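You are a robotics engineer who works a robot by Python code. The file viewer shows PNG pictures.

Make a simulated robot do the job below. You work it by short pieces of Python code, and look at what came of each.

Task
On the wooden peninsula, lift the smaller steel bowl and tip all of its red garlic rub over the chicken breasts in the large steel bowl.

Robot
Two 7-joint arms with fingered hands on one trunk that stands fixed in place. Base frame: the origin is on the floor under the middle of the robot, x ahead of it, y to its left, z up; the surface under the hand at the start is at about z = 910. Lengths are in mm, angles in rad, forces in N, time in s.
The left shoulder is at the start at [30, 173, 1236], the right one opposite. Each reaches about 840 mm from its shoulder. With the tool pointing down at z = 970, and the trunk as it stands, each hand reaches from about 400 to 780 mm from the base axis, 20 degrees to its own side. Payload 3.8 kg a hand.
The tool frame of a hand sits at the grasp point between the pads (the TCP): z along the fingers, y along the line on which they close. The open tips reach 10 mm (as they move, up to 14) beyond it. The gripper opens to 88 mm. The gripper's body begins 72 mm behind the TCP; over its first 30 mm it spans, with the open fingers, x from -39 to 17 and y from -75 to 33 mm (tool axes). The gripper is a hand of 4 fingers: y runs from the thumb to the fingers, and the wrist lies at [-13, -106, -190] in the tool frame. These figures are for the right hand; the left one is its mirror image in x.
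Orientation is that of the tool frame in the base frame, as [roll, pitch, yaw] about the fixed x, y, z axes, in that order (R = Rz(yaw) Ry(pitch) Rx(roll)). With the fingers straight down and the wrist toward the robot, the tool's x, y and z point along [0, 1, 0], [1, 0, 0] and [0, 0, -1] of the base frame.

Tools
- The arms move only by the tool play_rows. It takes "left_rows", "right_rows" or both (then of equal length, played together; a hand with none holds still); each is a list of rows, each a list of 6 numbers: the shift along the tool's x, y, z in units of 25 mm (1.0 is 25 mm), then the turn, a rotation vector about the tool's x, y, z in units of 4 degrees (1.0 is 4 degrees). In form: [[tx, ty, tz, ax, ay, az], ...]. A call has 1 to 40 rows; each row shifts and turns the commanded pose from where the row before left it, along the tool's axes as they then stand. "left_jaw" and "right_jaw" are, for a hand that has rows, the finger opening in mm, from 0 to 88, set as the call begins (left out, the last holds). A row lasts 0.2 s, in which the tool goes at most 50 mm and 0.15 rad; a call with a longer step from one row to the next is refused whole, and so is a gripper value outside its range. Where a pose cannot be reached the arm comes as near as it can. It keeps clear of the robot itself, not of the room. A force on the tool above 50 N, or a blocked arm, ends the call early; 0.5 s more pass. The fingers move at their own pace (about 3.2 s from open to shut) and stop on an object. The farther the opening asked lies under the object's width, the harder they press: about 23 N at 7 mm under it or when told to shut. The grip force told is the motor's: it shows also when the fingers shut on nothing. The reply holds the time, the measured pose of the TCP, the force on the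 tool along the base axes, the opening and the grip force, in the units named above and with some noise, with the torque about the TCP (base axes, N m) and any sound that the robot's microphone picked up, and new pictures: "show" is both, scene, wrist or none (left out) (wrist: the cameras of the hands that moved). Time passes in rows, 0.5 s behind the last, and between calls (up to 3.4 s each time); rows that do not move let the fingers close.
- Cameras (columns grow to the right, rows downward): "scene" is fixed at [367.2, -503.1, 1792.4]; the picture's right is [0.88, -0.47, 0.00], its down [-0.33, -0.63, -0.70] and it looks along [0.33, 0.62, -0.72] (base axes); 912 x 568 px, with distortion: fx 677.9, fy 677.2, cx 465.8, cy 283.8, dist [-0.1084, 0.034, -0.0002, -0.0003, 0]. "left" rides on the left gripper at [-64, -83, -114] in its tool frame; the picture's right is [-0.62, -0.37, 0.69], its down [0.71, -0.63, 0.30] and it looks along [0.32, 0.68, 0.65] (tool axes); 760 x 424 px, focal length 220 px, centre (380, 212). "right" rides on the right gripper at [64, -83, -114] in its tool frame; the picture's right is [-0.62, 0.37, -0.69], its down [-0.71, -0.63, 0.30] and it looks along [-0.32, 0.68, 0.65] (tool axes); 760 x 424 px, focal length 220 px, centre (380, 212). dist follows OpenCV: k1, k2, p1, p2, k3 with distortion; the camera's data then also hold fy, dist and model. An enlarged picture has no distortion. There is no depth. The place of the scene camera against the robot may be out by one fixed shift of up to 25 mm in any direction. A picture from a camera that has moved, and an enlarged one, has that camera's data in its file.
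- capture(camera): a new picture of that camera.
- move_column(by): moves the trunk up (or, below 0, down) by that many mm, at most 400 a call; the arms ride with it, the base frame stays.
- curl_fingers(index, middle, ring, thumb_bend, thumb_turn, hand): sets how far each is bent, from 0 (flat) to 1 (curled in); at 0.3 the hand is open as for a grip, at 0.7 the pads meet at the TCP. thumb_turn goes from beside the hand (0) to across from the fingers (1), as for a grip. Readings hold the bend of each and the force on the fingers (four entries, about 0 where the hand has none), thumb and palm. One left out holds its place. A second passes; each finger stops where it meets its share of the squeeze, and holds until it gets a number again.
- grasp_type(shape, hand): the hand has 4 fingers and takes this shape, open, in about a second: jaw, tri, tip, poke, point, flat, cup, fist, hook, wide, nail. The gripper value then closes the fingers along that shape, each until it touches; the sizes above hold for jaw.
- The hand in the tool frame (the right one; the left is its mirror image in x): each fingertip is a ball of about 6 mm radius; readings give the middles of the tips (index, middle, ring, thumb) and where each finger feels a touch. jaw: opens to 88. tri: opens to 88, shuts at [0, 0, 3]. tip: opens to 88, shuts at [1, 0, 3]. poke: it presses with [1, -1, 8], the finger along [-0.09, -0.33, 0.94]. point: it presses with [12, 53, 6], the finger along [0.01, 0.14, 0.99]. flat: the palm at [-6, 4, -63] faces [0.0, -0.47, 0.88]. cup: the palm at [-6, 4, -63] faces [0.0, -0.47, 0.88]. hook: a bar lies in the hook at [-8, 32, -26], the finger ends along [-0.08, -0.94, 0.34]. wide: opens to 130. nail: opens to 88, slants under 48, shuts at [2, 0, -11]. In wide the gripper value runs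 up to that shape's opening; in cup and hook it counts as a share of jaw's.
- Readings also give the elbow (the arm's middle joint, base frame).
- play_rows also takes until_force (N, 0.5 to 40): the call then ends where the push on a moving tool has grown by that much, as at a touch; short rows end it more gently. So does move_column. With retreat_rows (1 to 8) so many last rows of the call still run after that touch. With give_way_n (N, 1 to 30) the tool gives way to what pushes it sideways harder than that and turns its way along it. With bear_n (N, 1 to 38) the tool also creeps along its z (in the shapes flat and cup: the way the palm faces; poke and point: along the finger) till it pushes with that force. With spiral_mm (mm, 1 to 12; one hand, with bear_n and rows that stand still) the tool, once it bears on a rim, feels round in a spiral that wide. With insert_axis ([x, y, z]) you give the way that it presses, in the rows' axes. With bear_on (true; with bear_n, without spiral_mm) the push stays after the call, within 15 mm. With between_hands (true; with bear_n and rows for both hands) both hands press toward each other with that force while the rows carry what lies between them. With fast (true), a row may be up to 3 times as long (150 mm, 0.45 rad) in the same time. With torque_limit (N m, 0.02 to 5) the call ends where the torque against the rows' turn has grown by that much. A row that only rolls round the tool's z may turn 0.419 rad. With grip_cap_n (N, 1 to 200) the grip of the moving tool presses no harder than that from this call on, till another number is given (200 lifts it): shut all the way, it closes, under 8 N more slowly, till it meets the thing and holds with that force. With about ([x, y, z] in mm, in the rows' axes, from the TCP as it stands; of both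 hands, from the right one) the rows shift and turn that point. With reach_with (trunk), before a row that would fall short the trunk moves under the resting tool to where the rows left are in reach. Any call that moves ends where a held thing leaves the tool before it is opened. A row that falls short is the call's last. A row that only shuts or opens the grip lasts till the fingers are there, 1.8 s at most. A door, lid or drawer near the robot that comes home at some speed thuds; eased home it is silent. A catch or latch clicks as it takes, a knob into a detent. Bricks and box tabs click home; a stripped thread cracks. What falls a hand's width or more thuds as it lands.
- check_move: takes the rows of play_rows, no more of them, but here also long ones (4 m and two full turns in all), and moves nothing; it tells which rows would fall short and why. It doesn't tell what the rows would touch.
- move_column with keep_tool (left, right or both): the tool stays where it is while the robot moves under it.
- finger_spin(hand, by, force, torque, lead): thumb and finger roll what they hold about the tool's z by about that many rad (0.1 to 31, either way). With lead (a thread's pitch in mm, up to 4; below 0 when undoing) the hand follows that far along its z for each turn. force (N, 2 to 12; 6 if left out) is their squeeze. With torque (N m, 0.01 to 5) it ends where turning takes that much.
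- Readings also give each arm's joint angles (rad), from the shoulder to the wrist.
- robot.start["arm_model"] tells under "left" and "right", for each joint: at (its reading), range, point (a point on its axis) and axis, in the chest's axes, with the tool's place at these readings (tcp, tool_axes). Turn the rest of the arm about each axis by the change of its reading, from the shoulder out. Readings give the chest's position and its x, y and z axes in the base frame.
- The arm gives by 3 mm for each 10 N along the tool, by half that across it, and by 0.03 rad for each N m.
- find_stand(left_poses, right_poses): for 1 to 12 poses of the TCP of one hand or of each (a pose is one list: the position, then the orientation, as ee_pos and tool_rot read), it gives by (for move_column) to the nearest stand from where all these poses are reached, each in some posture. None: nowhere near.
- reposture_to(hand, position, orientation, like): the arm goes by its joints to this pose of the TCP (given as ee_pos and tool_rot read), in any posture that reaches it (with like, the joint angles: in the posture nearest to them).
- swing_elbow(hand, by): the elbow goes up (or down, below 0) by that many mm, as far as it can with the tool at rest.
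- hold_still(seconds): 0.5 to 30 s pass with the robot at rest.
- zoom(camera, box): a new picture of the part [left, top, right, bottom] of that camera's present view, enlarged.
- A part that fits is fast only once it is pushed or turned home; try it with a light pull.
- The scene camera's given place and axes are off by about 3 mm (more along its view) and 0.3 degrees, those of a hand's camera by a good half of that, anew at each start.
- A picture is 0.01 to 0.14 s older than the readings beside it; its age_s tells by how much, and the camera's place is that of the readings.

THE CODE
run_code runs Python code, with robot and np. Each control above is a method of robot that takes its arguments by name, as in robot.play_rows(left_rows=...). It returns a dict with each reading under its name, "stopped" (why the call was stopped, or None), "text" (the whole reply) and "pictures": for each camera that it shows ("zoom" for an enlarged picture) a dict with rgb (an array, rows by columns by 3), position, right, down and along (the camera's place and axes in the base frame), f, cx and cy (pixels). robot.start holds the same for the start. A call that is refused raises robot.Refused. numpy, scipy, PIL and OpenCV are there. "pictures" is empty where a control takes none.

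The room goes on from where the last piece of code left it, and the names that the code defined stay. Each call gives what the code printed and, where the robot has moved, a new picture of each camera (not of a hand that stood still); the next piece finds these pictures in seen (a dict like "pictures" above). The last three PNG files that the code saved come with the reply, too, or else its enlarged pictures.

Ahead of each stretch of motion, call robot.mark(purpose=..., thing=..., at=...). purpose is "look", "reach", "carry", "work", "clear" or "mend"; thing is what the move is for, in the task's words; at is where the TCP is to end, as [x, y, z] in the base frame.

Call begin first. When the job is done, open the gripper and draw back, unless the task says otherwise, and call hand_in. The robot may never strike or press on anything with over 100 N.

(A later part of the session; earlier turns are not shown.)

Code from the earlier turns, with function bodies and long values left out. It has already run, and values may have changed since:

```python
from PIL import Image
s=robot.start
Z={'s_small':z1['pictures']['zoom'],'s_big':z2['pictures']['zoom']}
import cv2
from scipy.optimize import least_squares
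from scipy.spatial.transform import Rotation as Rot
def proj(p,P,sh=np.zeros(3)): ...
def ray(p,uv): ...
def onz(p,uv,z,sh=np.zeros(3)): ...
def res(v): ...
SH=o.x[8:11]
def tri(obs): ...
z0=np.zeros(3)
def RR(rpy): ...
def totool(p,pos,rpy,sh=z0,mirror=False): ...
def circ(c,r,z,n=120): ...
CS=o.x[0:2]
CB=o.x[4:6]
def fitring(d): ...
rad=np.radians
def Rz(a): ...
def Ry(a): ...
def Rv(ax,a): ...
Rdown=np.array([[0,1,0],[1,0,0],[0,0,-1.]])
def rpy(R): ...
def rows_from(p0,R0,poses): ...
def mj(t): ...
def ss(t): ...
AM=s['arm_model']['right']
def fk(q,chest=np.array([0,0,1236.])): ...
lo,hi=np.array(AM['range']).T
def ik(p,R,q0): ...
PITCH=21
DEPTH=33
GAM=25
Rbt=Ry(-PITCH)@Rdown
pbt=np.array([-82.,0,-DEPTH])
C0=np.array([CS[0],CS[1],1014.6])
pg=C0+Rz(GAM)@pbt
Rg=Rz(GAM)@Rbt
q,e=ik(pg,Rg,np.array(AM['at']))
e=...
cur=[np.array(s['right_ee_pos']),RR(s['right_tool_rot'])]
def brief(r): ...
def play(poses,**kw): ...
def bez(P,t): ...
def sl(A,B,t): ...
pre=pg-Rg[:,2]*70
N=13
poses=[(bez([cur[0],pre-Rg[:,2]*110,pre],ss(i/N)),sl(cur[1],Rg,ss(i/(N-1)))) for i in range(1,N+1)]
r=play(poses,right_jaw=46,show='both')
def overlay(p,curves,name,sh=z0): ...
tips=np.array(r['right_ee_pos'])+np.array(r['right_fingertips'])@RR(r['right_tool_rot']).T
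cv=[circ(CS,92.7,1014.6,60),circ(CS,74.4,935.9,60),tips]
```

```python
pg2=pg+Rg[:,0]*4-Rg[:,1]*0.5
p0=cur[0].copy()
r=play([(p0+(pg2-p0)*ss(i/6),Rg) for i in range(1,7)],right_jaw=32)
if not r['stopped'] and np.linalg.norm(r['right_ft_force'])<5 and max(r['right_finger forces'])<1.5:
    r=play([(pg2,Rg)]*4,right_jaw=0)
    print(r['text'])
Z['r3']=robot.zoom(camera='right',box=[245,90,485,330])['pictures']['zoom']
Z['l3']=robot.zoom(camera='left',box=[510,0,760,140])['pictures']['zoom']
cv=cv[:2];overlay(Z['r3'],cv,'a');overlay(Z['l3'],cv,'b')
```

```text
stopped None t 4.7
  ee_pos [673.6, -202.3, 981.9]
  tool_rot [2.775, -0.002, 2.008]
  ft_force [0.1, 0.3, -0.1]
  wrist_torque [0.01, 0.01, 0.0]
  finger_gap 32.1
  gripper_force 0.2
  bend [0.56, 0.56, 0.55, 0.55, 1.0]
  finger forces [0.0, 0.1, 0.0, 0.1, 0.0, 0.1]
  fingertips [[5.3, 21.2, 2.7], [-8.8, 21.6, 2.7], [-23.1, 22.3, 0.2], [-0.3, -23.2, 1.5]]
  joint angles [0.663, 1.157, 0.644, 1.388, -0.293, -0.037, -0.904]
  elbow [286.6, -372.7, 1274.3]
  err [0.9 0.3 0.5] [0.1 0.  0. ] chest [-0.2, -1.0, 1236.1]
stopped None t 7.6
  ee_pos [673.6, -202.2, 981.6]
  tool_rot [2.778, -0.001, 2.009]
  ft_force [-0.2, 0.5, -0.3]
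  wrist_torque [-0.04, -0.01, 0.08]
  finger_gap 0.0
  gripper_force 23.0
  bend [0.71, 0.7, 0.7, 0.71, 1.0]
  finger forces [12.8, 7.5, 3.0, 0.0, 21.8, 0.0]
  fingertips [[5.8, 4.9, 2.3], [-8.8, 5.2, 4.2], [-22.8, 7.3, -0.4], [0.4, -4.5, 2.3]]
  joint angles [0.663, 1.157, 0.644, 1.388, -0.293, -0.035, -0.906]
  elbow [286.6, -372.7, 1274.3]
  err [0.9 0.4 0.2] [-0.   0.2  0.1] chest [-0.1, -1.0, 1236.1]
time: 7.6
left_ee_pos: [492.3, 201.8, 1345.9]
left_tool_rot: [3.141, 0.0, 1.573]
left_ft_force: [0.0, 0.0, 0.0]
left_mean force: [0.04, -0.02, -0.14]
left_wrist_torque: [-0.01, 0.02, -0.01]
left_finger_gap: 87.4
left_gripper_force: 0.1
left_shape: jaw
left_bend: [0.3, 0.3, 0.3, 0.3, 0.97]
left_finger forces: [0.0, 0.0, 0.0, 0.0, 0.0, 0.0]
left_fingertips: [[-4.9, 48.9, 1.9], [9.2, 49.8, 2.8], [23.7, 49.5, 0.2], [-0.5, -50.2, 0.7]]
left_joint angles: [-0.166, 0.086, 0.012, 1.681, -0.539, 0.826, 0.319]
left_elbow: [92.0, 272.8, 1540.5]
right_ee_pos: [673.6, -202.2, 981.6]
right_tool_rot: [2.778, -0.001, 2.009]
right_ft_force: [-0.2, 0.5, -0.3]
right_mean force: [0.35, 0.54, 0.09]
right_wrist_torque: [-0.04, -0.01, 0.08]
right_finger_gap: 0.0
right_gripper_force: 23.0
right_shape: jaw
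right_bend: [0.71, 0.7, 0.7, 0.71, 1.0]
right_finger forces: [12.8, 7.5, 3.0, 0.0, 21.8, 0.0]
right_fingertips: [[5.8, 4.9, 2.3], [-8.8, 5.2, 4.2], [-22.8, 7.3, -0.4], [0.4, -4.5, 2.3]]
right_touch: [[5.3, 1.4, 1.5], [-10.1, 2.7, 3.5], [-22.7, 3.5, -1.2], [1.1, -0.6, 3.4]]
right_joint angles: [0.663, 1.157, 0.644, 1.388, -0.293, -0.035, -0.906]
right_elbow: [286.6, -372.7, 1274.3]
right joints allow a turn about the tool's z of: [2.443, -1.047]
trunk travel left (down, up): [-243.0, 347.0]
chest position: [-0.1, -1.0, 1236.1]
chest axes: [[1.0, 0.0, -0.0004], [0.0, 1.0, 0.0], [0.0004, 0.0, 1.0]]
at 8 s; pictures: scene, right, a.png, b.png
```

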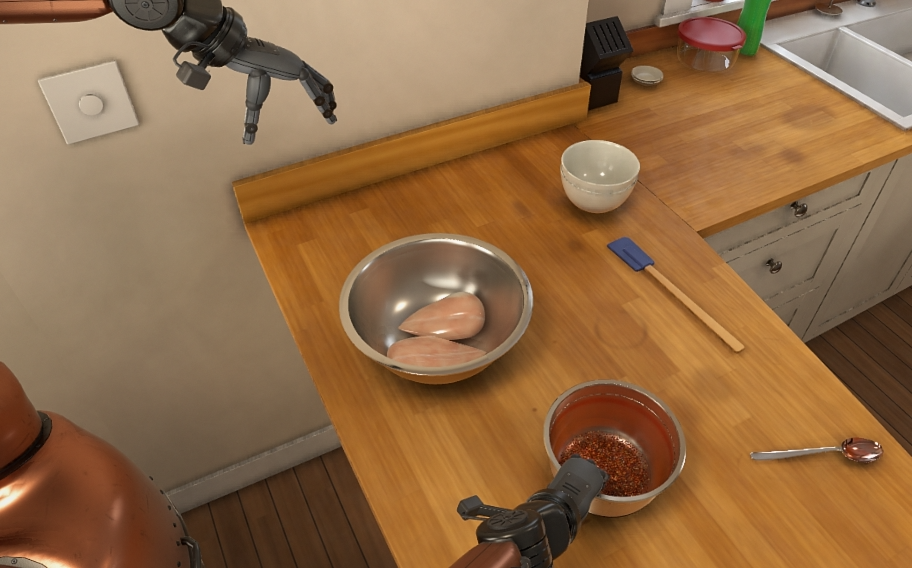

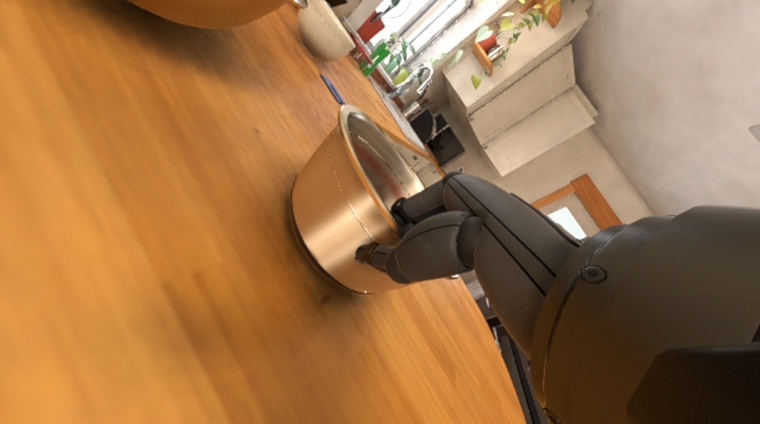

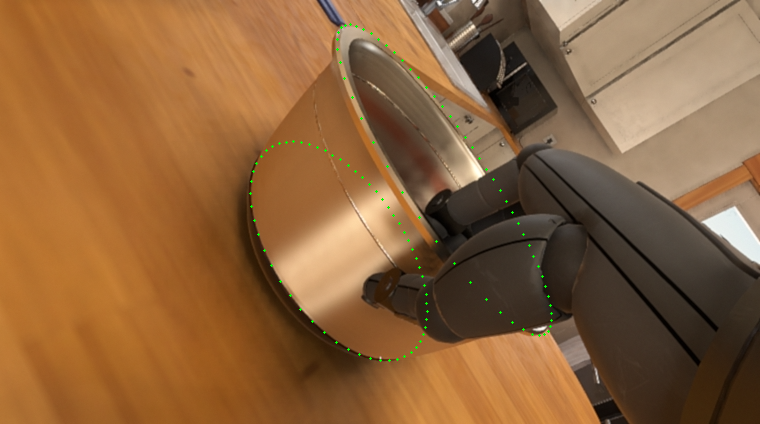

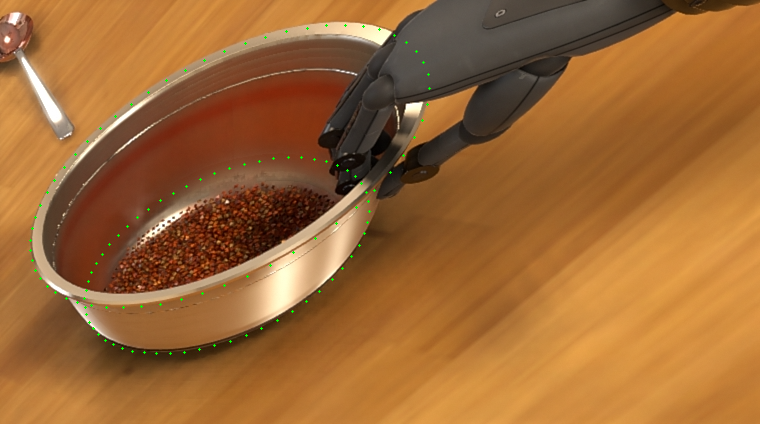

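```python
p0=cur[0].copy();p1=p0+[0,0,60]
robot.mark(purpose='carry',thing='smaller steel bowl',at=[float(x) for x in p1])
r=play([(p0+(p1-p0)*mj(i/7),Rg) for i in range(1,8)])
print(r['right_touch'])
Z['r4']=robot.zoom(camera='right',box=[245,90,485,330])['pictures']['zoom']
Z['l4']=robot.zoom(camera='left',box=[470,0,720,140])['pictures']['zoom']
Z['s4']=robot.zoom(camera='scene',box=[520,340,720,530])['pictures']['zoom']
cv=[c+[0,0,60] for c in cv];overlay(Z['r4'],cv,'a');overlay(Z['l4'],cv,'b');overlay(Z['s4'],cv,'c',SH)
```

```text
stopped None t 9.2
  ee_pos [672.9, -202.7, 1040.6]
  tool_rot [2.779, -0.004, 2.006]
  ft_force [0.0, 0.1, -3.5]
  wrist_torque [-0.05, 0.21, -0.01]
  finger_gap 0.0
  gripper_force 22.8
  bend [0.7, 0.7, 0.7, 0.71, 1.0]
  finger forces [16.7, 6.8, 1.8, 0.1, 24.2, 0.1]
  fingertips [[4.9, 6.1, 3.3], [-9.4, 5.3, 2.5], [-23.5, 7.5, 0.5], [1.7, -4.5, 1.9]]
  joint angles [0.618, 1.005, 0.613, 1.443, -0.234, 0.009, -0.84]
  elbow [275.9, -362.8, 1325.4]
  err [ 0.2 -0.1 -0.8] [ 0.1  0.3 -0.1] chest [0.1, -1.2, 1236.1]
[[6.1, 4.2, 2.4], [-9.6, 1.8, 2.2], [-22.9, 3.1, -1.3], [0.9, -0.8, 3.6]]
at 10 s; pictures: scene, right, a.png, b.png, c.png
```

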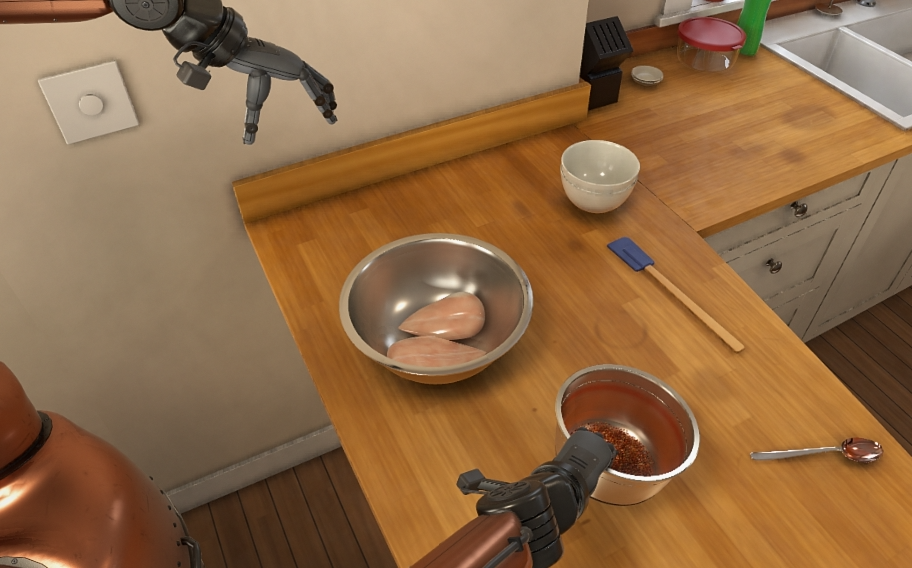

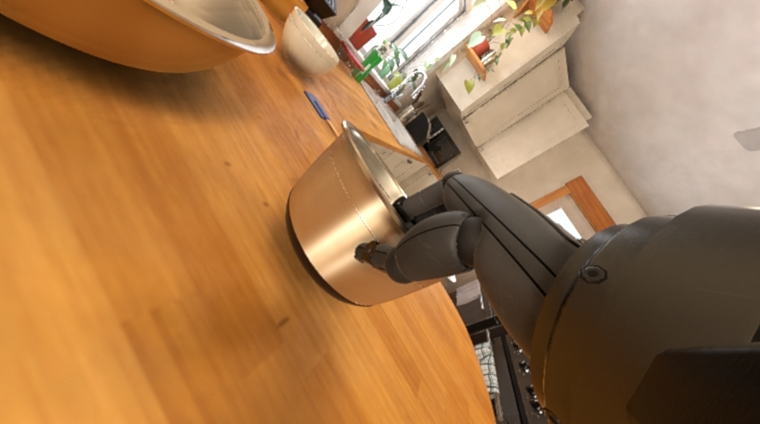

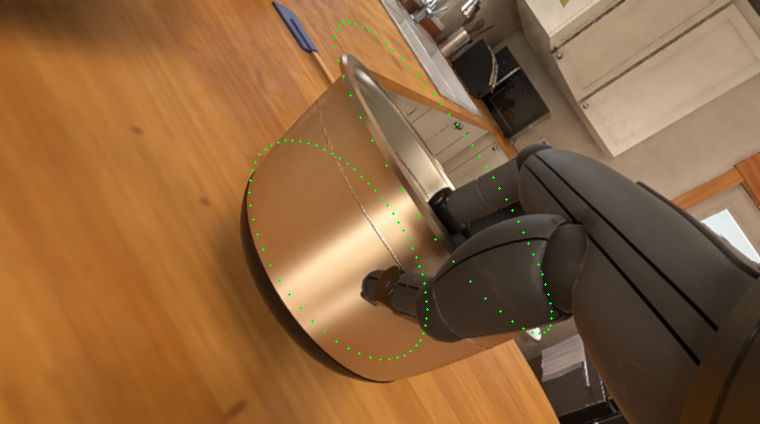

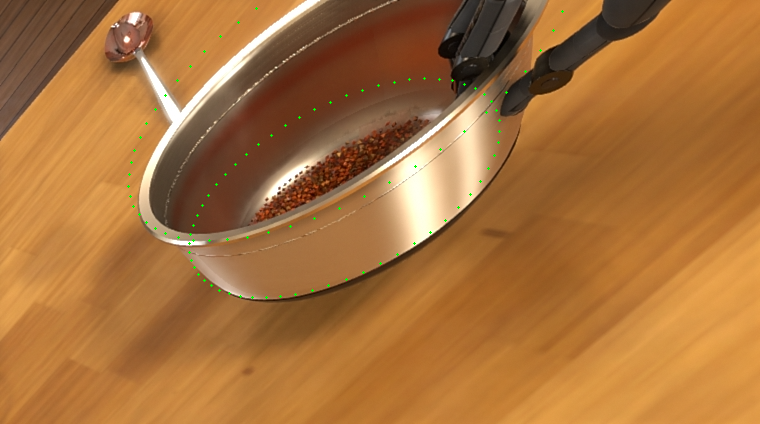

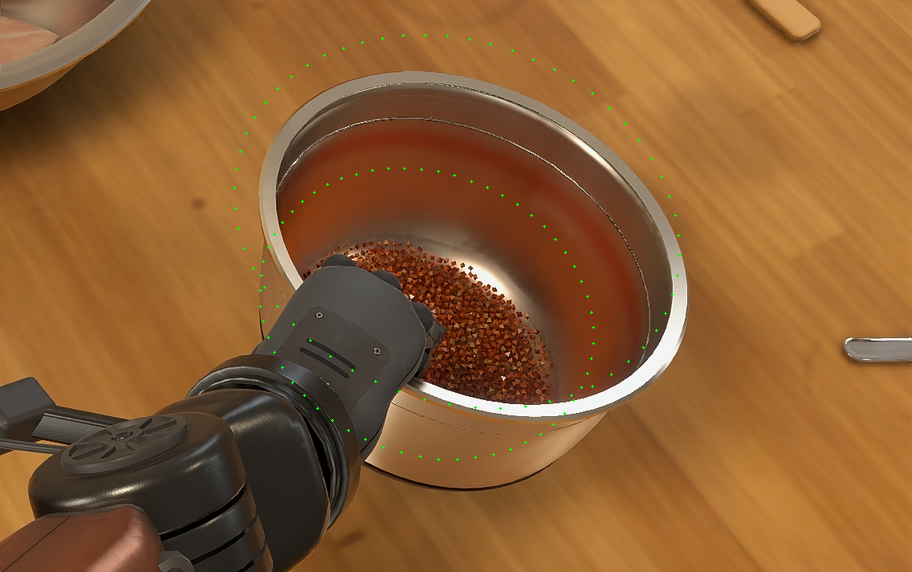

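```python
def fitrim(d,c0,n0):
    n0=np.array(n0,float);n0/=np.linalg.norm(n0);e1=np.cross(n0,[1,.3,.1]);e1/=np.linalg.norm(e1);e2=np.cross(n0,e1)
    t=np.linspace(0,2*np.pi,3000)
    def cn(v):
        n=n0+v[3]/100*e1+v[4]/100*e2;return v[:3],n/np.linalg.norm(n)
    def f(v):
        c,n=cn(v);a=np.cross(n,e1);a/=np.linalg.norm(a);b=np.cross(n,a);P=c+92.7*(np.cos(t)[:,None]*a+np.sin(t)[:,None]*b);out=[]
        for k,uv in d.items():
            U=proj(Z[k],P,SH if k[0]=='s' else z0);T=np.gradient(U,axis=0);T/=np.linalg.norm(T,axis=1)[:,None]
            for u in uv:
                i=np.argmin(((U-u)**2).sum(1));w=u-U[i];out.append(T[i,0]*w[1]-T[i,1]*w[0])
        return out
    q=least_squares(f,np.r_[c0,0,0],diff_step=None);c,n=cn(q.x);return c,n,np.std(q.fun)
c,n,e=fitrim({'s4':[(258,195),(275,135),(330,87),(410,70),(500,83),(590,129),(660,200),(687,285),(675,350),(635,397),(550,418),(450,404),(285,278)],
 'l4':[(138,203),(160,143),(230,62),(300,3),(160,238),(200,247),(300,221),(400,163)],'r4':[(343,55),(400,113),(440,166),(358,115),(400,188)]},C0+[0,0,45],[0,0,1])
Rm=RR(r['right_tool_rot']);pm=np.array(r['right_ee_pos'])
print(c,n,e,np.degrees(np.arccos(n[2])));ct=Rm.T@(c-pm);nt=Rm.T@n;print(ct,nt)
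def bowlframe(ct,nt):
    x=ct-nt*(ct@nt);x/=np.linalg.norm(x);B=np.c_[x,np.cross(nt,x),nt]
    return B.T,-B.T@ct
Rbt1,pbt1=bowlframe(ct,nt);print(pbt1,Rbt1.round(3))
for nm,uv in (('A',[(368,313),(378,260),(360,190),(320,172),(280,188),(269,220),(305,275),(322,230)]),('B',[(386,146),(450,175),(500,240),(490,280),(440,306),(390,275),(375,220),(437,235)])):
    print(nm,onz(Z['l_big'],uv,935).round()[:,:2].tolist())
```

```text
[ 758.29088033 -177.23724116 1058.12373078] [0.14608027 0.02870364 0.98885624] 1.4682772108727582 8.561655038205405
[-12.84095127  88.66747503  14.83996342] [-0.03160302  0.48595952 -0.87340975]
[-8.55263495e+01  1.60292812e-15 -3.05332475e+01] [[-0.139  0.863  0.485]
 [ 0.99   0.137  0.04 ]
 [-0.032  0.486 -0.873]]
A [[597.0, 203.0], [626.0, 165.0], [687.0, 130.0], [731.0, 142.0], [750.0, 180.0], [732.0, 211.0], [661.0, 221.0], [683.0, 181.0]]
B [[702.0, 86.0], [641.0, 74.0], [576.0, 91.0], [558.0, 119.0], [565.0, 158.0], [610.0, 167.0], [655.0, 142.0], [610.0, 118.0]]
at 10 s; pictures: none, as the robot has not moved
```

```python
from scipy.interpolate import PchipInterpolator as PC
BOWL=np.vstack([circ([0,0],rr,zz,48) for rr,zz in((92.7,0),(84,-20),(81,-40),(78,-60),(75,-79),(68,-94),(55,-101))])
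def bigclear(P):
    rr=np.hypot(*(P[:,:2]-CB).T)
    return np.hypot(np.maximum(np.abs(rr-142)-6,0),P[:,2]-1024.5).min()
def tilt_pose(th,al,ps,lip,Rbt_,pbt_):
    Rb=Rz(ps)@Ry(th)@Rz(-al);c=np.array(lip,float)-Rb@Rz(al)@[92.7,0,0]
    return c+Rb@pbt_,Rb@Rbt_
def bowlpts(p,R,Rbt_,pbt_): return p+(BOWL-pbt_)@Rbt_@R.T
def report(poses,Rbt_,pbt_,step=2):
    rows=np.array(rows_from(cur[0],cur[1],poses))
    for i,(p,R) in enumerate(poses):
        if i%step and i!=len(poses)-1: continue
        P=bowlpts(p,R,Rbt_,pbt_);cam=p+R@[64,-83,-114]
        print(i,p.round(),'tilt',round(np.degrees(np.arccos((R@Rbt_.T)[2,2]))),'clr',round(bigclear(P)),'minz',round(P[:,2].min()),'maxz',round(P[:,2].max()),'cam',cam.round(),'wr',(p+R@[-13,-106,-190]).round(),'step',round(np.linalg.norm(rows[i,:3])*25),round(np.linalg.norm(rows[i,3:])*4,1))
AL=62;PS=122
pe,Re=tilt_pose(92,AL,PS,[672,100,1068],Rbt1,pbt1)
Rb0=cur[1]@Rbt1.T;g0=np.degrees(np.arctan2(Rb0[1,0],Rb0[0,0]));print(g0,pe)
E0=Rz(-g0)@Rb0
N=26;poses=[]
for i in range(1,N+1):
    t=i/N;u=ss(1-(1-t)**1.35)
    th=92*ss(1-(1-np.clip((t-.08)/.92,0,1))**1.25)
    ps=g0+AL+(PS-g0-AL)*ss(t)
    Rb=Rz(ps)@Ry(th)@Rz(-AL)@sl(E0,np.eye(3),ss((t-.08)/.5))
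    poses.append((bez([cur[0],cur[0]+[0,5,110],pe+[0,-110,5],pe],u),Rb@Rbt1))
carry=poses
report(poses,Rbt1,pbt1)
ext=[tilt_pose(th,AL,PS,[665,110,1055],Rbt1,pbt1) for th in range(98,156,6)]
report(ext,Rbt1,pbt1)
print(robot.check_move(right_rows=rows_from(cur[0],cur[1],poses+ext))['text'])
```

```text
16.933935087198705 [ 621.67274918   38.03706069 1201.83685399]
0 [ 673. -202. 1044.] tilt 8 clr 111 minz 954 maxz 1075 cam [ 538. -195. 1121.] wr [ 527. -285. 1183.] step 3 0.2
2 [ 672. -200. 1061.] tilt 8 clr 112 minz 971 maxz 1093 cam [ 538. -195. 1138.] wr [ 529. -285. 1202.] step 11 1.0
4 [ 669. -192. 1089.] tilt 11 clr 106 minz 995 maxz 1122 cam [ 534. -187. 1165.] wr [ 529. -272. 1236.] step 16 3.2
6 [ 663. -174. 1120.] tilt 17 clr 95 minz 1018 maxz 1159 cam [ 527. -167. 1193.] wr [ 526. -241. 1275.] step 19 4.9
8 [ 654. -146. 1148.] tilt 27 clr 80 minz 1038 maxz 1195 cam [ 516. -138. 1216.] wr [ 518. -196. 1311.] step 21 6.1
10 [ 644. -112. 1170.] tilt 39 clr 65 minz 1051 maxz 1225 cam [ 503. -104. 1232.] wr [ 506. -141. 1336.] step 21 6.6
12 [ 635.  -75. 1186.] tilt 51 clr 55 minz 1062 maxz 1246 cam [ 490.  -69. 1240.] wr [ 492.  -84. 1350.] step 20 6.7
14 [ 629.  -40. 1196.] tilt 62 clr 51 minz 1070 maxz 1256 cam [ 481.  -38. 1242.] wr [ 477.  -32. 1352.] step 18 6.3
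16 [ 625.  -10. 1200.] tilt 73 clr 52 minz 1076 maxz 1259 cam [ 474.  -14. 1238.] wr [ 463.   11. 1345.] step 14 5.5
18 [ 623.   12. 1202.] tilt 81 clr 56 minz 1075 maxz 1258 cam [ 471.    2. 1232.] wr [ 452.   40. 1335.] step 10 4.4
20 [ 622.   27. 1202.] tilt 87 clr 60 minz 1071 maxz 1256 cam [ 470.   10. 1227.] wr [ 444.   56. 1324.] step 7 3.1
22 [ 622.   35. 1202.] tilt 91 clr 63 minz 1069 maxz 1254 cam [ 470.   13. 1223.] wr [ 439.   62. 1317.] step 3 1.9
24 [ 622.   38. 1202.] tilt 92 clr 64 minz 1068 maxz 1253 cam [ 470.   12. 1222.] wr [ 437.   63. 1314.] step 1 0.7
25 [ 622.   38. 1202.] tilt 92 clr 64 minz 1068 maxz 1253 cam [ 470.   12. 1222.] wr [ 436.   62. 1314.] step 0 0.2
0 [ 607.   60. 1191.] tilt 98 clr 62 minz 1055 maxz 1238 cam [ 455.   35. 1205.] wr [ 416.   94. 1290.] step 309 104.8
2 [ 592.   84. 1190.] tilt 110 clr 77 minz 1055 maxz 1240 cam [ 439.   61. 1191.] wr [ 392.  133. 1260.] step 14 6.0
4 [ 577.  108. 1184.] tilt 122 clr 78 minz 1055 maxz 1241 cam [ 425.   83. 1172.] wr [ 371.  166. 1222.] step 14 6.0
6 [ 564.  130. 1172.] tilt 134 clr 77 minz 1055 maxz 1236 cam [ 413.  102. 1148.] wr [ 355.  192. 1176.] step 14 6.0
8 [ 552.  149. 1155.] tilt 146 clr 73 minz 1055 maxz 1223 cam [ 404.  116. 1119.] wr [ 344.  209. 1124.] step 14 6.0
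9 [ 546.  157. 1144.] tilt 152 clr 70 minz 1055 maxz 1213 cam [ 401.  121. 1104.] wr [ 341.  214. 1098.] step 14 6.0
every row is in reach
right fingertips at the last pose, as now bent (base frame): [[552.0, 152.0, 1140.0], [553.0, 165.0, 1145.0], [554.0, 180.0, 1147.0], [545.0, 155.0, 1147.0]]
at 10 s; pictures: scene
```

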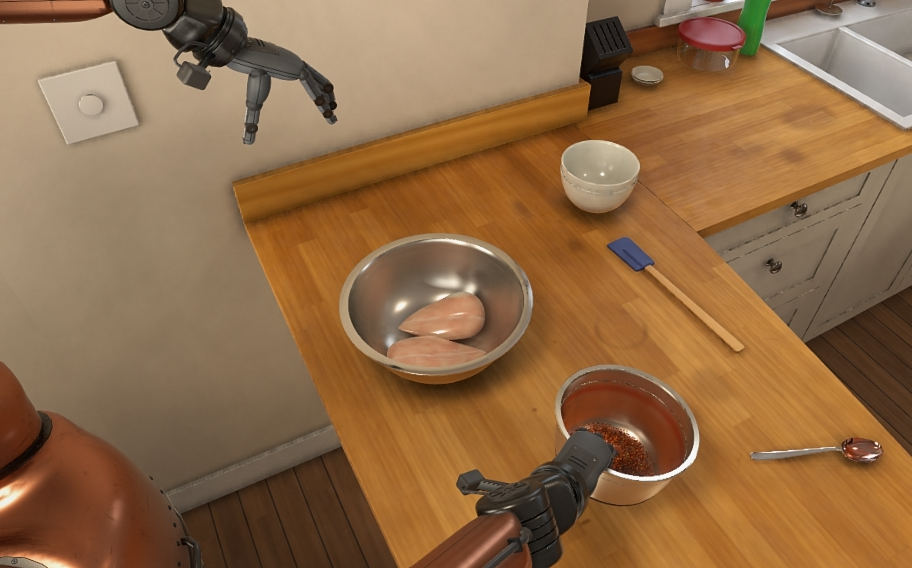

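```python
TH1=80
pe,Re=tilt_pose(TH1,AL,PS,[668,108,1072],Rbt1,pbt1)
N=22;poses=[]
for i in range(1,N+1):
    t=i/N;u=ss(1-(1-t)**1.25)
    th=TH1*ss((t-.08)/.92)
    ps=g0+AL+(PS-g0-AL)*ss(t)
    Rb=Rz(ps)@Ry(th)@Rz(-AL)@sl(E0,np.eye(3),ss((t-.08)/.5))
    poses.append((bez([cur[0],cur[0]+[0,5,125],pe+[0,-110,5],pe],u),Rb@Rbt1))
report(poses,Rbt1,pbt1)
ck=robot.check_move(right_rows=rows_from(cur[0],cur[1],poses))['text'];print(ck)
mc=min(bigclear(bowlpts(p,R,Rbt1,pbt1)) for p,R in poses);print(mc)
if ck.startswith('every row') and mc>38:
    robot.mark(purpose='carry',thing='smaller steel bowl',at=[float(x) for x in pe])
    r=play(poses);print(r['right_touch'])
    Z['r5']=robot.zoom(camera='right',box=[200,60,485,330])['pictures']['zoom']
    Z['l5']=robot.zoom(camera='left',box=[380,0,700,300])['pictures']['zoom']
    Z['s5']=robot.zoom(camera='scene',box=[320,170,620,420])['pictures']['zoom']
    cv=[bowlpts(np.array(r['right_ee_pos']),RR(r['right_tool_rot']),Rbt1,pbt1)[:48]]
    overlay(Z['r5'],cv,'a');overlay(Z['l5'],cv,'b');overlay(Z['s5'],cv,'c',SH)
```

```text
0 [ 673. -202. 1045.] tilt 8 clr 111 minz 955 maxz 1076 cam [ 538. -195. 1122.] wr [ 527. -285. 1184.] step 3 0.3
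2 [ 672. -200. 1068.] tilt 8 clr 112 minz 978 maxz 1099 cam [ 537. -196. 1144.] wr [ 529. -286. 1208.] step 14 1.4
4 [ 669. -190. 1102.] tilt 10 clr 105 minz 1010 maxz 1135 cam [ 533. -189. 1176.] wr [ 529. -274. 1247.] step 19 3.2
6 [ 663. -168. 1137.] tilt 16 clr 92 minz 1038 maxz 1175 cam [ 525. -170. 1207.] wr [ 526. -246. 1287.] step 21 4.7
8 [ 654. -136. 1164.] tilt 24 clr 75 minz 1058 maxz 1211 cam [ 514. -142. 1230.] wr [ 519. -204. 1321.] step 22 5.8
10 [ 645.  -97. 1183.] tilt 35 clr 60 minz 1068 maxz 1237 cam [ 503. -108. 1243.] wr [ 510. -151. 1344.] step 22 6.5
12 [ 639.  -58. 1193.] tilt 47 clr 51 minz 1071 maxz 1252 cam [ 495.  -73. 1248.] wr [ 499.  -95. 1356.] step 20 6.6
14 [ 634.  -24. 1197.] tilt 58 clr 47 minz 1072 maxz 1258 cam [ 489.  -43. 1246.] wr [ 487.  -45. 1357.] step 16 6.1
16 [6.330e+02 1.000e+00 1.198e+03] tilt 68 clr 49 minz 1073 maxz 1258 cam [ 485.  -22. 1240.] wr [ 476.   -7. 1349.] step 12 5.2
18 [ 632.   16. 1198.] tilt 75 clr 51 minz 1074 maxz 1256 cam [ 484.  -11. 1234.] wr [ 467.   15. 1339.] step 6 3.7
20 [ 632.   22. 1198.] tilt 79 clr 52 minz 1073 maxz 1255 cam [ 484.   -8. 1230.] wr [ 461.   25. 1333.] step 2 1.8
21 [ 632.   23. 1198.] tilt 80 clr 52 minz 1072 maxz 1254 cam [ 484.   -8. 1229.] wr [ 461.   25. 1332.] step 0 0.6
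every row is in reach
right fingertips at the last pose, as now bent (base frame): [[634.0, 26.0, 1189.0], [641.0, 28.0, 1201.0], [647.0, 34.0, 1212.0], [632.0, 19.0, 1197.0]]
47.45831845021762
stopped None t 15.0
  ee_pos [633.0, 22.8, 1197.3]
  tool_rot [-2.324, 0.932, -2.764]
  ft_force [-0.4, -0.2, -3.6]
  wrist_torque [-0.11, 0.13, -0.02]
  finger_gap 0.0
  gripper_force 23.1
  bend [0.71, 0.69, 0.69, 0.7, 1.0]
  finger forces [9.3, 10.2, 4.1, 0.0, 20.5, 0.0]
  fingertips [[4.0, 3.7, 2.5], [-12.7, 6.0, 3.4], [-22.7, 7.8, -0.1], [-1.0, -6.2, 1.7]]
  joint angles [-0.962, 0.908, -0.747, 1.602, -0.833, 0.035, -0.541]
  elbow [203.9, -40.0, 1474.9]
  err [ 0.9 -0.1 -0.2] [-0.1 -0.1 -0.1] chest [-0.0, -0.8, 1236.1]
[[5.3, -0.7, 2.5], [-13.0, 1.5, 3.1], [-23.9, 5.7, -0.9], [-1.5, -2.3, 1.4]]
at 15 s; pictures: scene, right, a.png, b.png, c.png
```

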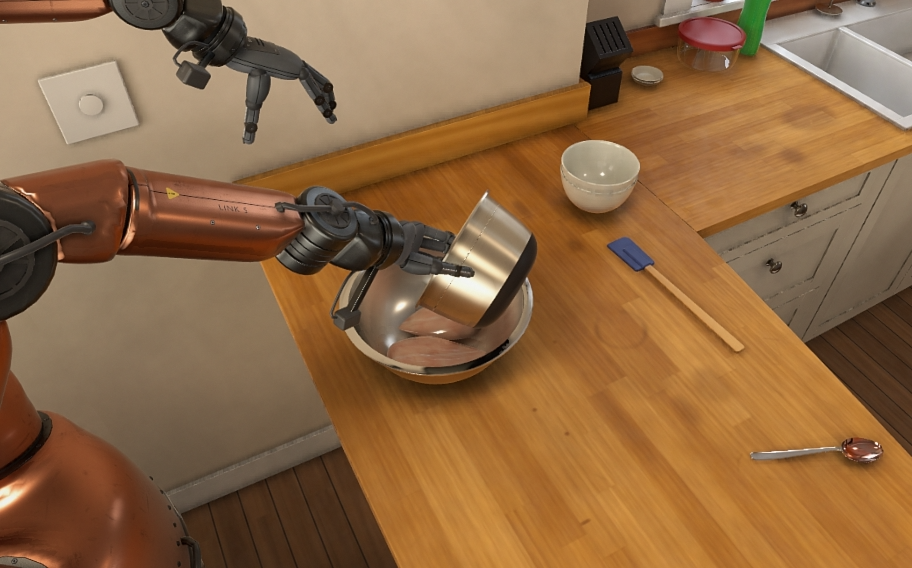

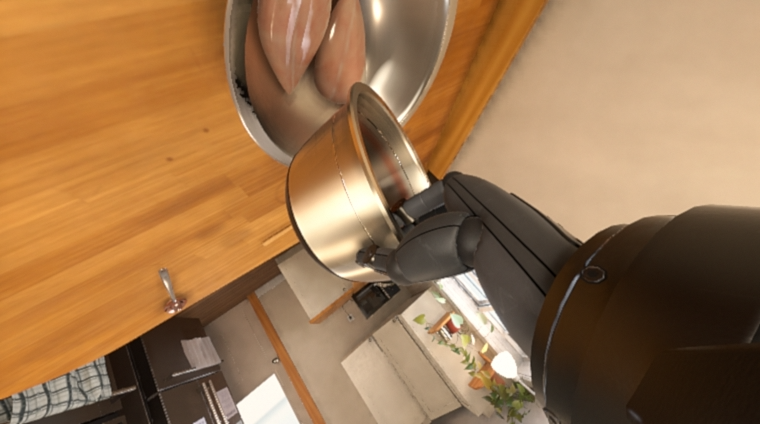

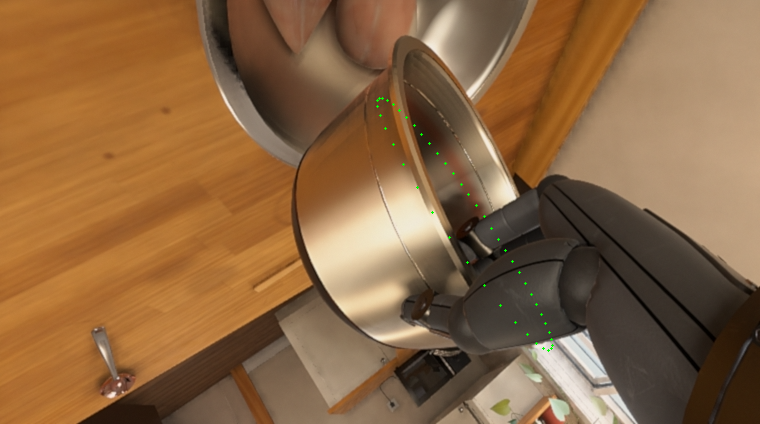

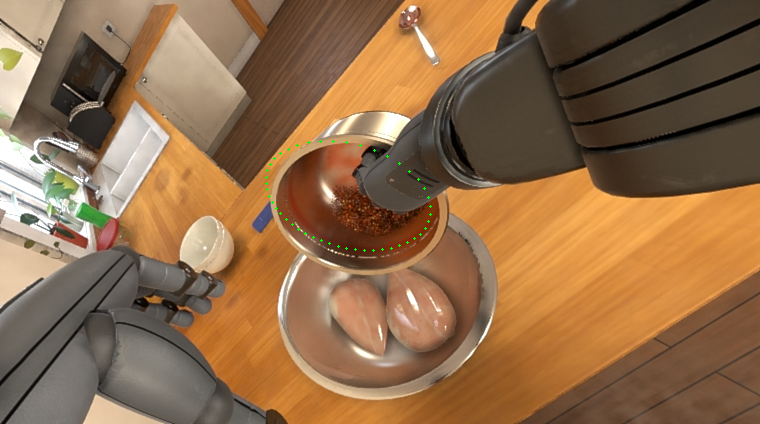

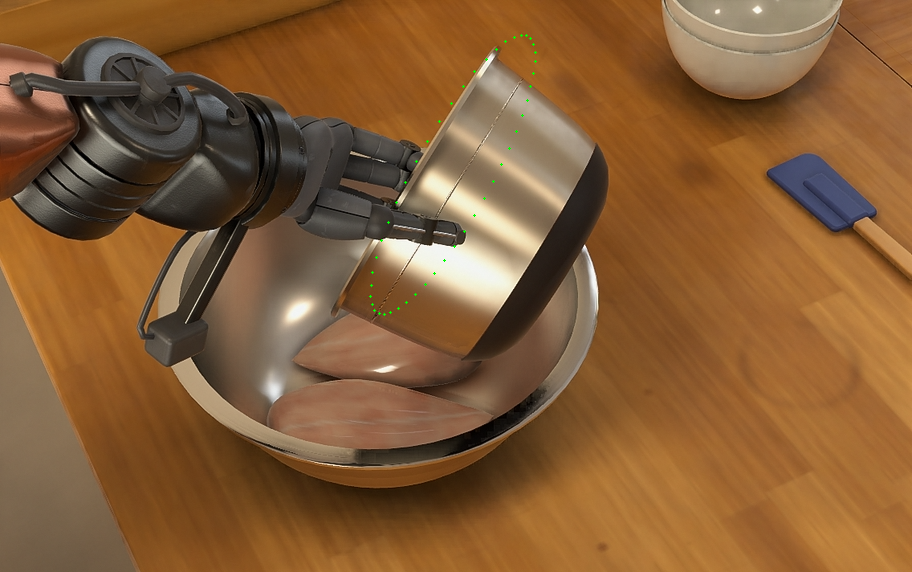

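```python
Rm=RR(r['right_tool_rot']);pm=np.array(r['right_ee_pos'])
n0=Rz(140)@Ry(72)@[0,0,1]
c,n,e=fitrim({'l5':[(271,200),(280,168),(305,143),(340,134),(280,231),(315,260),(365,275),(410,267),(440,238),(449,210)],
 'r5':[(405,36),(392,55),(390,110),(405,170),(435,235),(440,62),(478,118),(510,185)],'s5':[(493,50),(460,96),(430,143),(333,310),(350,273)]},pm+Rm@ct+[-15,10,0],n0)
print(c,n,e,'tilt',np.degrees(np.arccos(n[2])),'heading',np.degrees(np.arctan2(n[1],n[0])))
ct2=Rm.T@(c-pm);nt2=Rm.T@n;print(ct2,nt2,np.degrees(np.arccos(nt@nt2)))
Rbt2,pbt2=bowlframe(ct2,nt2);print(pbt2,Rbt2.round(3))
Rb=Rm@Rbt2.T;g=Rb.T@[0,0,-1];print('alpha',np.degrees(np.arctan2(g[1],g[0])))
P=bowlpts(pm,Rm,Rbt2,pbt2);print('lip',P[np.argmin(P[:48,2])],'clr',bigclear(P),P[:,2].min())
print('rel rot in tool',np.degrees(Rot.from_matrix(Rbt2.T@Rbt1).as_rotvec()))
Z['l5b']=robot.zoom(camera='left',box=[455,70,600,210])['pictures']['zoom']
Z['r5b']=robot.zoom(camera='right',box=[335,170,485,300])['pictures']['zoom']
Z['s5b']=robot.zoom(camera='scene',box=[390,185,550,335])['pictures']['zoom']
overlay(Z['l5b'],[P[:48]],'a');overlay(Z['r5b'],[P[:48]],'b');overlay(Z['s5b'],[P[:48],P[192:240]],'c',SH)
```

```text
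[ 650.75305597   99.08848441 1166.04387503] [-0.59862116  0.69013797  0.40664762] 2.2684383236498755 tilt 66.00558316976283 heading 130.9381553084371
[-1.51613442 83.75898595 -9.70478269] [-0.14639598  0.23599876 -0.96066269] 16.591577450948026
[-7.90750030e+01 -5.89587784e-16 -2.93119957e+01] [[ 0.035  0.972  0.233]
 [ 0.989  0.    -0.151]
 [-0.146  0.236 -0.961]]
alpha 53.29772911253523
lip [ 625.66296892  127.22593913 1081.35585242] clr 49.88712489884139 1065.400895326854
rel rot in tool [-16.12708193   9.81701611  -6.90628021]
at 16 s; pictures: a.png, b.png, c.png
```

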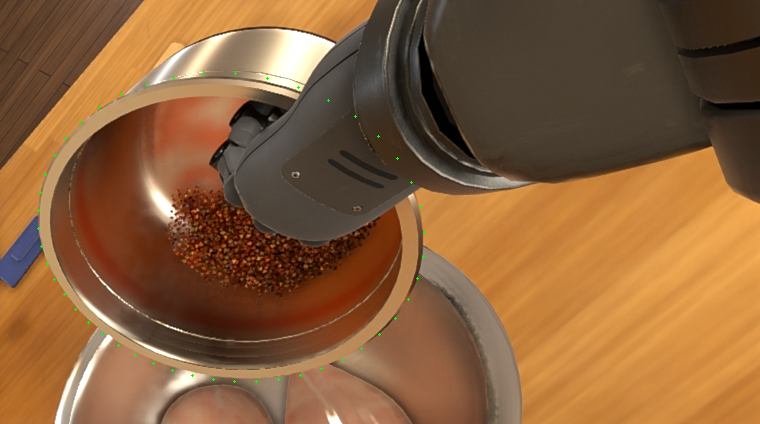

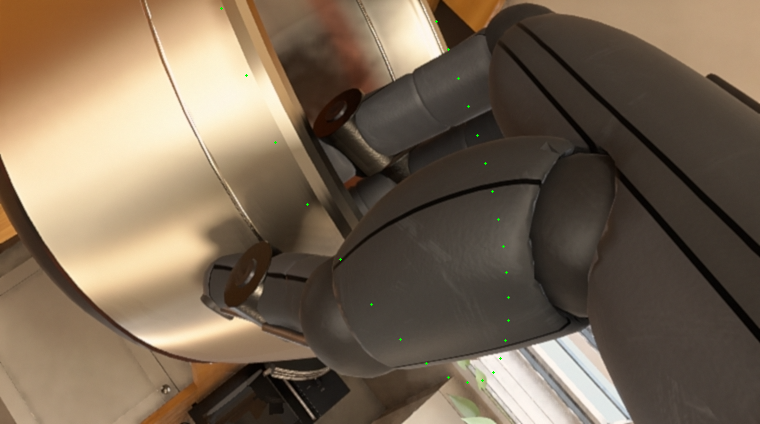

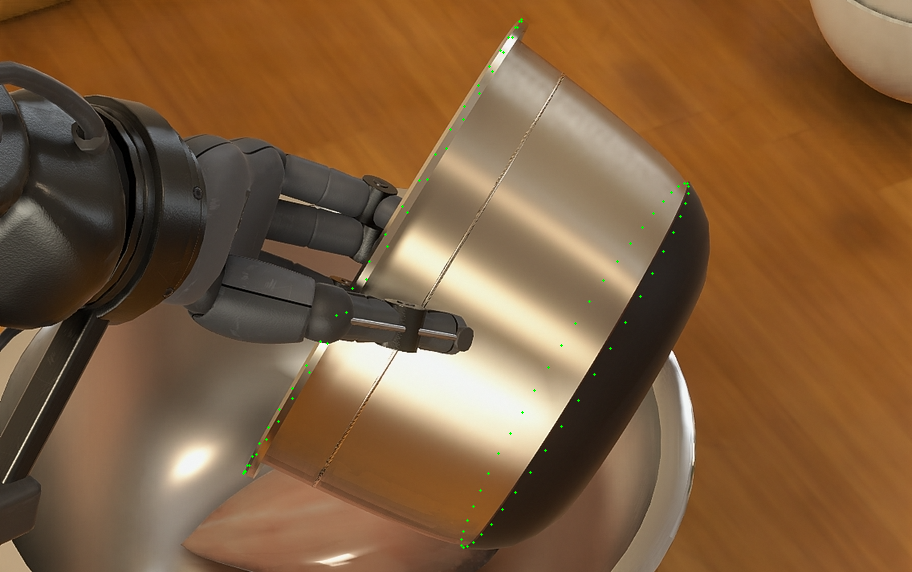

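```python
c,n,e=fitrim({'l5b':[(40,215),(58,152),(110,103),(200,78),(65,295),(130,350),(250,378),(340,361),(400,310),(424,240)],
 'r5b':[(232,10),(268,82),(305,153),(345,222)],'r5':[(405,36),(440,62),(478,118),(510,185)],'s5b':[(520,19),(480,77),(430,157),(246,473),(280,408)]},c,n)
def summary(c,n,r):
    Rm=RR(r['right_tool_rot']);pm=np.array(r['right_ee_pos'])
    print(c.round(1),'tilt',np.degrees(np.arccos(n[2])),'heading',np.degrees(np.arctan2(n[1],n[0])))
    A,b=bowlframe(Rm.T@(c-pm),Rm.T@n);g=(Rm@A.T).T@[0,0,-1];P=bowlpts(pm,Rm,A,b)
    print('pbt',b.round(1),'alpha',np.degrees(np.arctan2(g[1],g[0])),'lip',P[np.argmin(P[:48,2])].round(),'clr',bigclear(P),'rel',np.degrees(Rot.from_matrix(A.T@Rbt1).as_rotvec()).round(1))
    return A,b
print(e);Rbt2,pbt2=summary(c,n,r)
def params(p,R,A,b):
    Rb=R@A.T;n=Rb[:,2];g=Rb.T@[0,0,-1];al=np.degrees(np.arctan2(g[1],g[0]))
    return np.degrees(np.arccos(n[2])),al,np.degrees(np.arctan2(n[1],n[0])),p-Rb@b+Rb@Rz(al)@[92.7,0,0]
th0,al0,ps0,lip0=params(*cur,Rbt2,pbt2);print(th0,al0,ps0,lip0)
for al1,ps1 in((al0,ps0),(48,135),(45,140)):
    f=PC([th0,103,145],np.array([[al0,ps0,*lip0],[al1,ps1,660,122,1040],[al1,ps1,672,140,1030]]))
    poses=[tilt_pose(t,*f(t)[:2],f(t)[2:],Rbt2,pbt2) for t in np.linspace(th0,145,17)[1:]]
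    print(al1,ps1);report(poses,Rbt2,pbt2,3)
    print(robot.check_move(right_rows=rows_from(cur[0],cur[1],poses))['text'])
```

```text
2.2152499538278305
[ 650.8  100.  1164.6] tilt 67.65652680529628 heading 129.45789165457447
pbt [-79.4  -0.  -32.2] alpha 52.274133316840974 lip [ 627.  126. 1079.] clr 49.207177208965334 rel [-14.1   9.7  -7.6]
67.45089091337537 52.25291247767611 129.5260232313621 [ 627.15786725  127.60260318 1079.35448174]
52.25291247767611 129.5260232313621
0 [ 631.   29. 1197.] tilt 72 clr 49 minz 1065 maxz 1249 cam [ 481.    0. 1222.] wr [ 453.   40. 1322.] step 6 4.8
3 [ 626.   52. 1192.] tilt 87 clr 51 minz 1053 maxz 1238 cam [ 473.   26. 1198.] wr [ 430.   84. 1282.] step 9 4.8
6 [ 613.   79. 1186.] tilt 101 clr 59 minz 1041 maxz 1222 cam [ 461.   53. 1172.] wr [ 406.  125. 1235.] step 11 4.8
9 [ 596.  109. 1176.] tilt 116 clr 71 minz 1035 maxz 1221 cam [ 448.   78. 1144.] wr [ 384.  161. 1183.] step 13 4.8
12 [ 579.  142. 1160.] tilt 130 clr 68 minz 1031 maxz 1215 cam [ 437.  103. 1111.] wr [ 370.  190. 1122.] step 14 4.8
15 [ 562.  175. 1137.] tilt 145 clr 53 minz 1030 maxz 1199 cam [ 429.  125. 1075.] wr [ 362.  212. 1058.] step 15 4.8
every row is in reach
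right fingertips at the last pose, as now bent (base frame): [[565.0, 171.0, 1134.0], [568.0, 187.0, 1140.0], [568.0, 199.0, 1139.0], [558.0, 174.0, 1141.0]]
48 135
0 [ 634.   29. 1198.] tilt 72 clr 49 minz 1065 maxz 1249 cam [ 485.   -3. 1225.] wr [ 457.   37. 1324.] step 7 5.1
3 [ 633.   52. 1196.] tilt 87 clr 51 minz 1053 maxz 1238 cam [ 483.   16. 1209.] wr [ 439.   73. 1293.] step 8 5.0
6 [ 619.   78. 1190.] tilt 101 clr 59 minz 1041 maxz 1222 cam [ 470.   39. 1186.] wr [ 412.  110. 1249.] step 11 4.9
9 [ 599.  107. 1181.] tilt 116 clr 69 minz 1035 maxz 1221 cam [ 452.   65. 1157.] wr [ 385.  145. 1195.] step 13 4.8
12 [ 579.  138. 1163.] tilt 130 clr 70 minz 1031 maxz 1215 cam [ 437.   91. 1122.] wr [ 366.  175. 1133.] step 14 4.8
15 [ 559.  170. 1140.] tilt 145 clr 55 minz 1030 maxz 1199 cam [ 426.  114. 1083.] wr [ 356.  197. 1066.] step 15 4.8
every row is in reach
right fingertips at the last pose, as now bent (base frame): [[563.0, 166.0, 1137.0], [565.0, 182.0, 1143.0], [564.0, 194.0, 1141.0], [555.0, 169.0, 1145.0]]
45 140
0 [ 636.   30. 1198.] tilt 72 clr 49 minz 1065 maxz 1249 cam [ 488.   -6. 1227.] wr [ 460.   34. 1326.] step 8 5.7
3 [ 639.   53. 1198.] tilt 87 clr 52 minz 1053 maxz 1238 cam [ 492.    7. 1216.] wr [ 446.   64. 1300.] step 8 5.3
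6 [ 625.   78. 1193.] tilt 101 clr 60 minz 1041 maxz 1222 cam [ 478.   27. 1196.] wr [ 418.   96. 1258.] step 11 4.9
9 [ 602.  104. 1183.] tilt 116 clr 67 minz 1035 maxz 1221 cam [ 457.   53. 1166.] wr [ 386.  129. 1204.] step 13 4.8
12 [ 579.  134. 1166.] tilt 130 clr 68 minz 1031 maxz 1215 cam [ 439.   78. 1130.] wr [ 364.  158. 1140.] step 14 4.8
15 [ 557.  163. 1142.] tilt 145 clr 57 minz 1030 maxz 1199 cam [ 425.  100. 1089.] wr [ 351.  180. 1071.] step 15 4.8
every row is in reach
right fingertips at the last pose, as now bent (base frame): [[561.0, 159.0, 1139.0], [563.0, 176.0, 1144.0], [561.0, 188.0, 1142.0], [553.0, 163.0, 1146.0]]
at 16 s; pictures: scene
```

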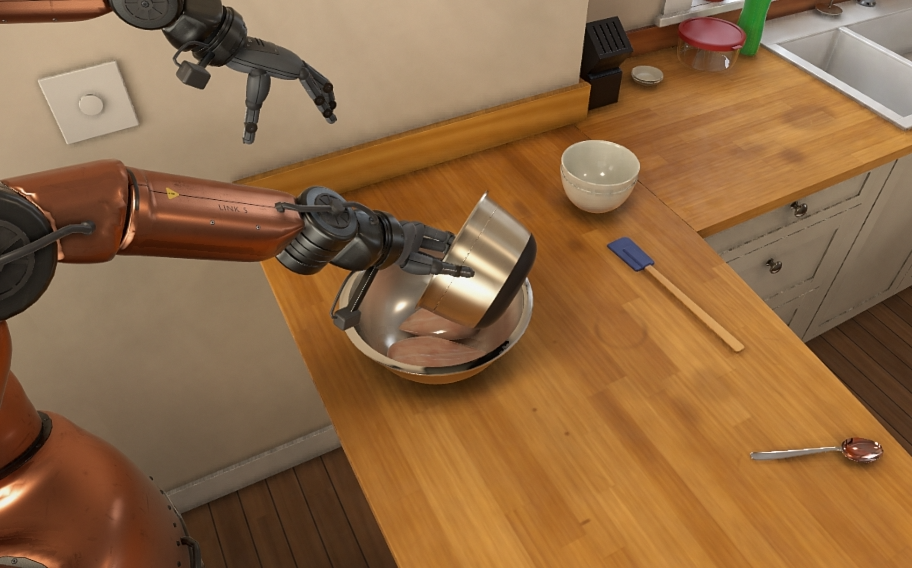

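```python
f=PC([th0,105,145],np.array([[al0,ps0,*lip0],[48,135,656,122,1038],[48,135,675,142,1028]]))
N=14
poses=[tilt_pose(t,*f(t)[:2],f(t)[2:],Rbt2,pbt2) for t in th0+(105-th0)*ss(1-(1-np.arange(1,N+1)/N)**1.2)]
robot.mark(purpose='work',thing='red garlic rub over the chicken breasts',at=[float(x) for x in poses[-1][0]])
r=play(poses);print(r['right_touch'])
def look(tag,A,b):
    Z['r'+tag]=robot.zoom(camera='right',box=[240,0,520,300])['pictures']['zoom']
    Z['l'+tag]=robot.zoom(camera='left',box=[405,90,600,295])['pictures']['zoom']
    Z['s'+tag]=robot.zoom(camera='scene',box=[320,170,560,400])['pictures']['zoom']
    cv=[bowlpts(np.array(r['right_ee_pos']),RR(r['right_tool_rot']),A,b)[:48]]
    overlay(Z['r'+tag],cv,'a');overlay(Z['l'+tag],cv,'b');overlay(Z['s'+tag],cv,'c',SH)
look('6',Rbt2,pbt2)
```

```text
stopped None t 19.7
  ee_pos [610.0, 87.2, 1185.6]
  tool_rot [-1.326, 0.781, -1.877]
  ft_force [0.2, 0.6, -2.9]
  wrist_torque [-0.03, 0.15, 0.0]
  finger_gap 0.0
  gripper_force 22.6
  bend [0.71, 0.7, 0.7, 0.71, 1.0]
  finger forces [9.8, 10.0, 3.1, 0.0, 20.6, 0.1]
  fingertips [[4.8, 4.2, 2.0], [-8.0, 5.7, 2.9], [-22.6, 7.0, -0.8], [0.3, -6.6, 1.6]]
  joint angles [-1.098, 1.134, -0.654, 1.655, -2.073, 0.595, 0.408]
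  elbow [188.9, 32.2, 1429.0]
  err [ 0.5  2.2 -1.6] [-0.   0.4  0. ] chest [1.5, -0.1, 1235.4]
[[5.7, 0.6, 2.4], [-9.0, 1.7, 3.8], [-25.2, 4.0, 1.5], [1.3, -2.1, 1.6]]
at 20 s; pictures: scene, right, a.png, b.png, c.png
```

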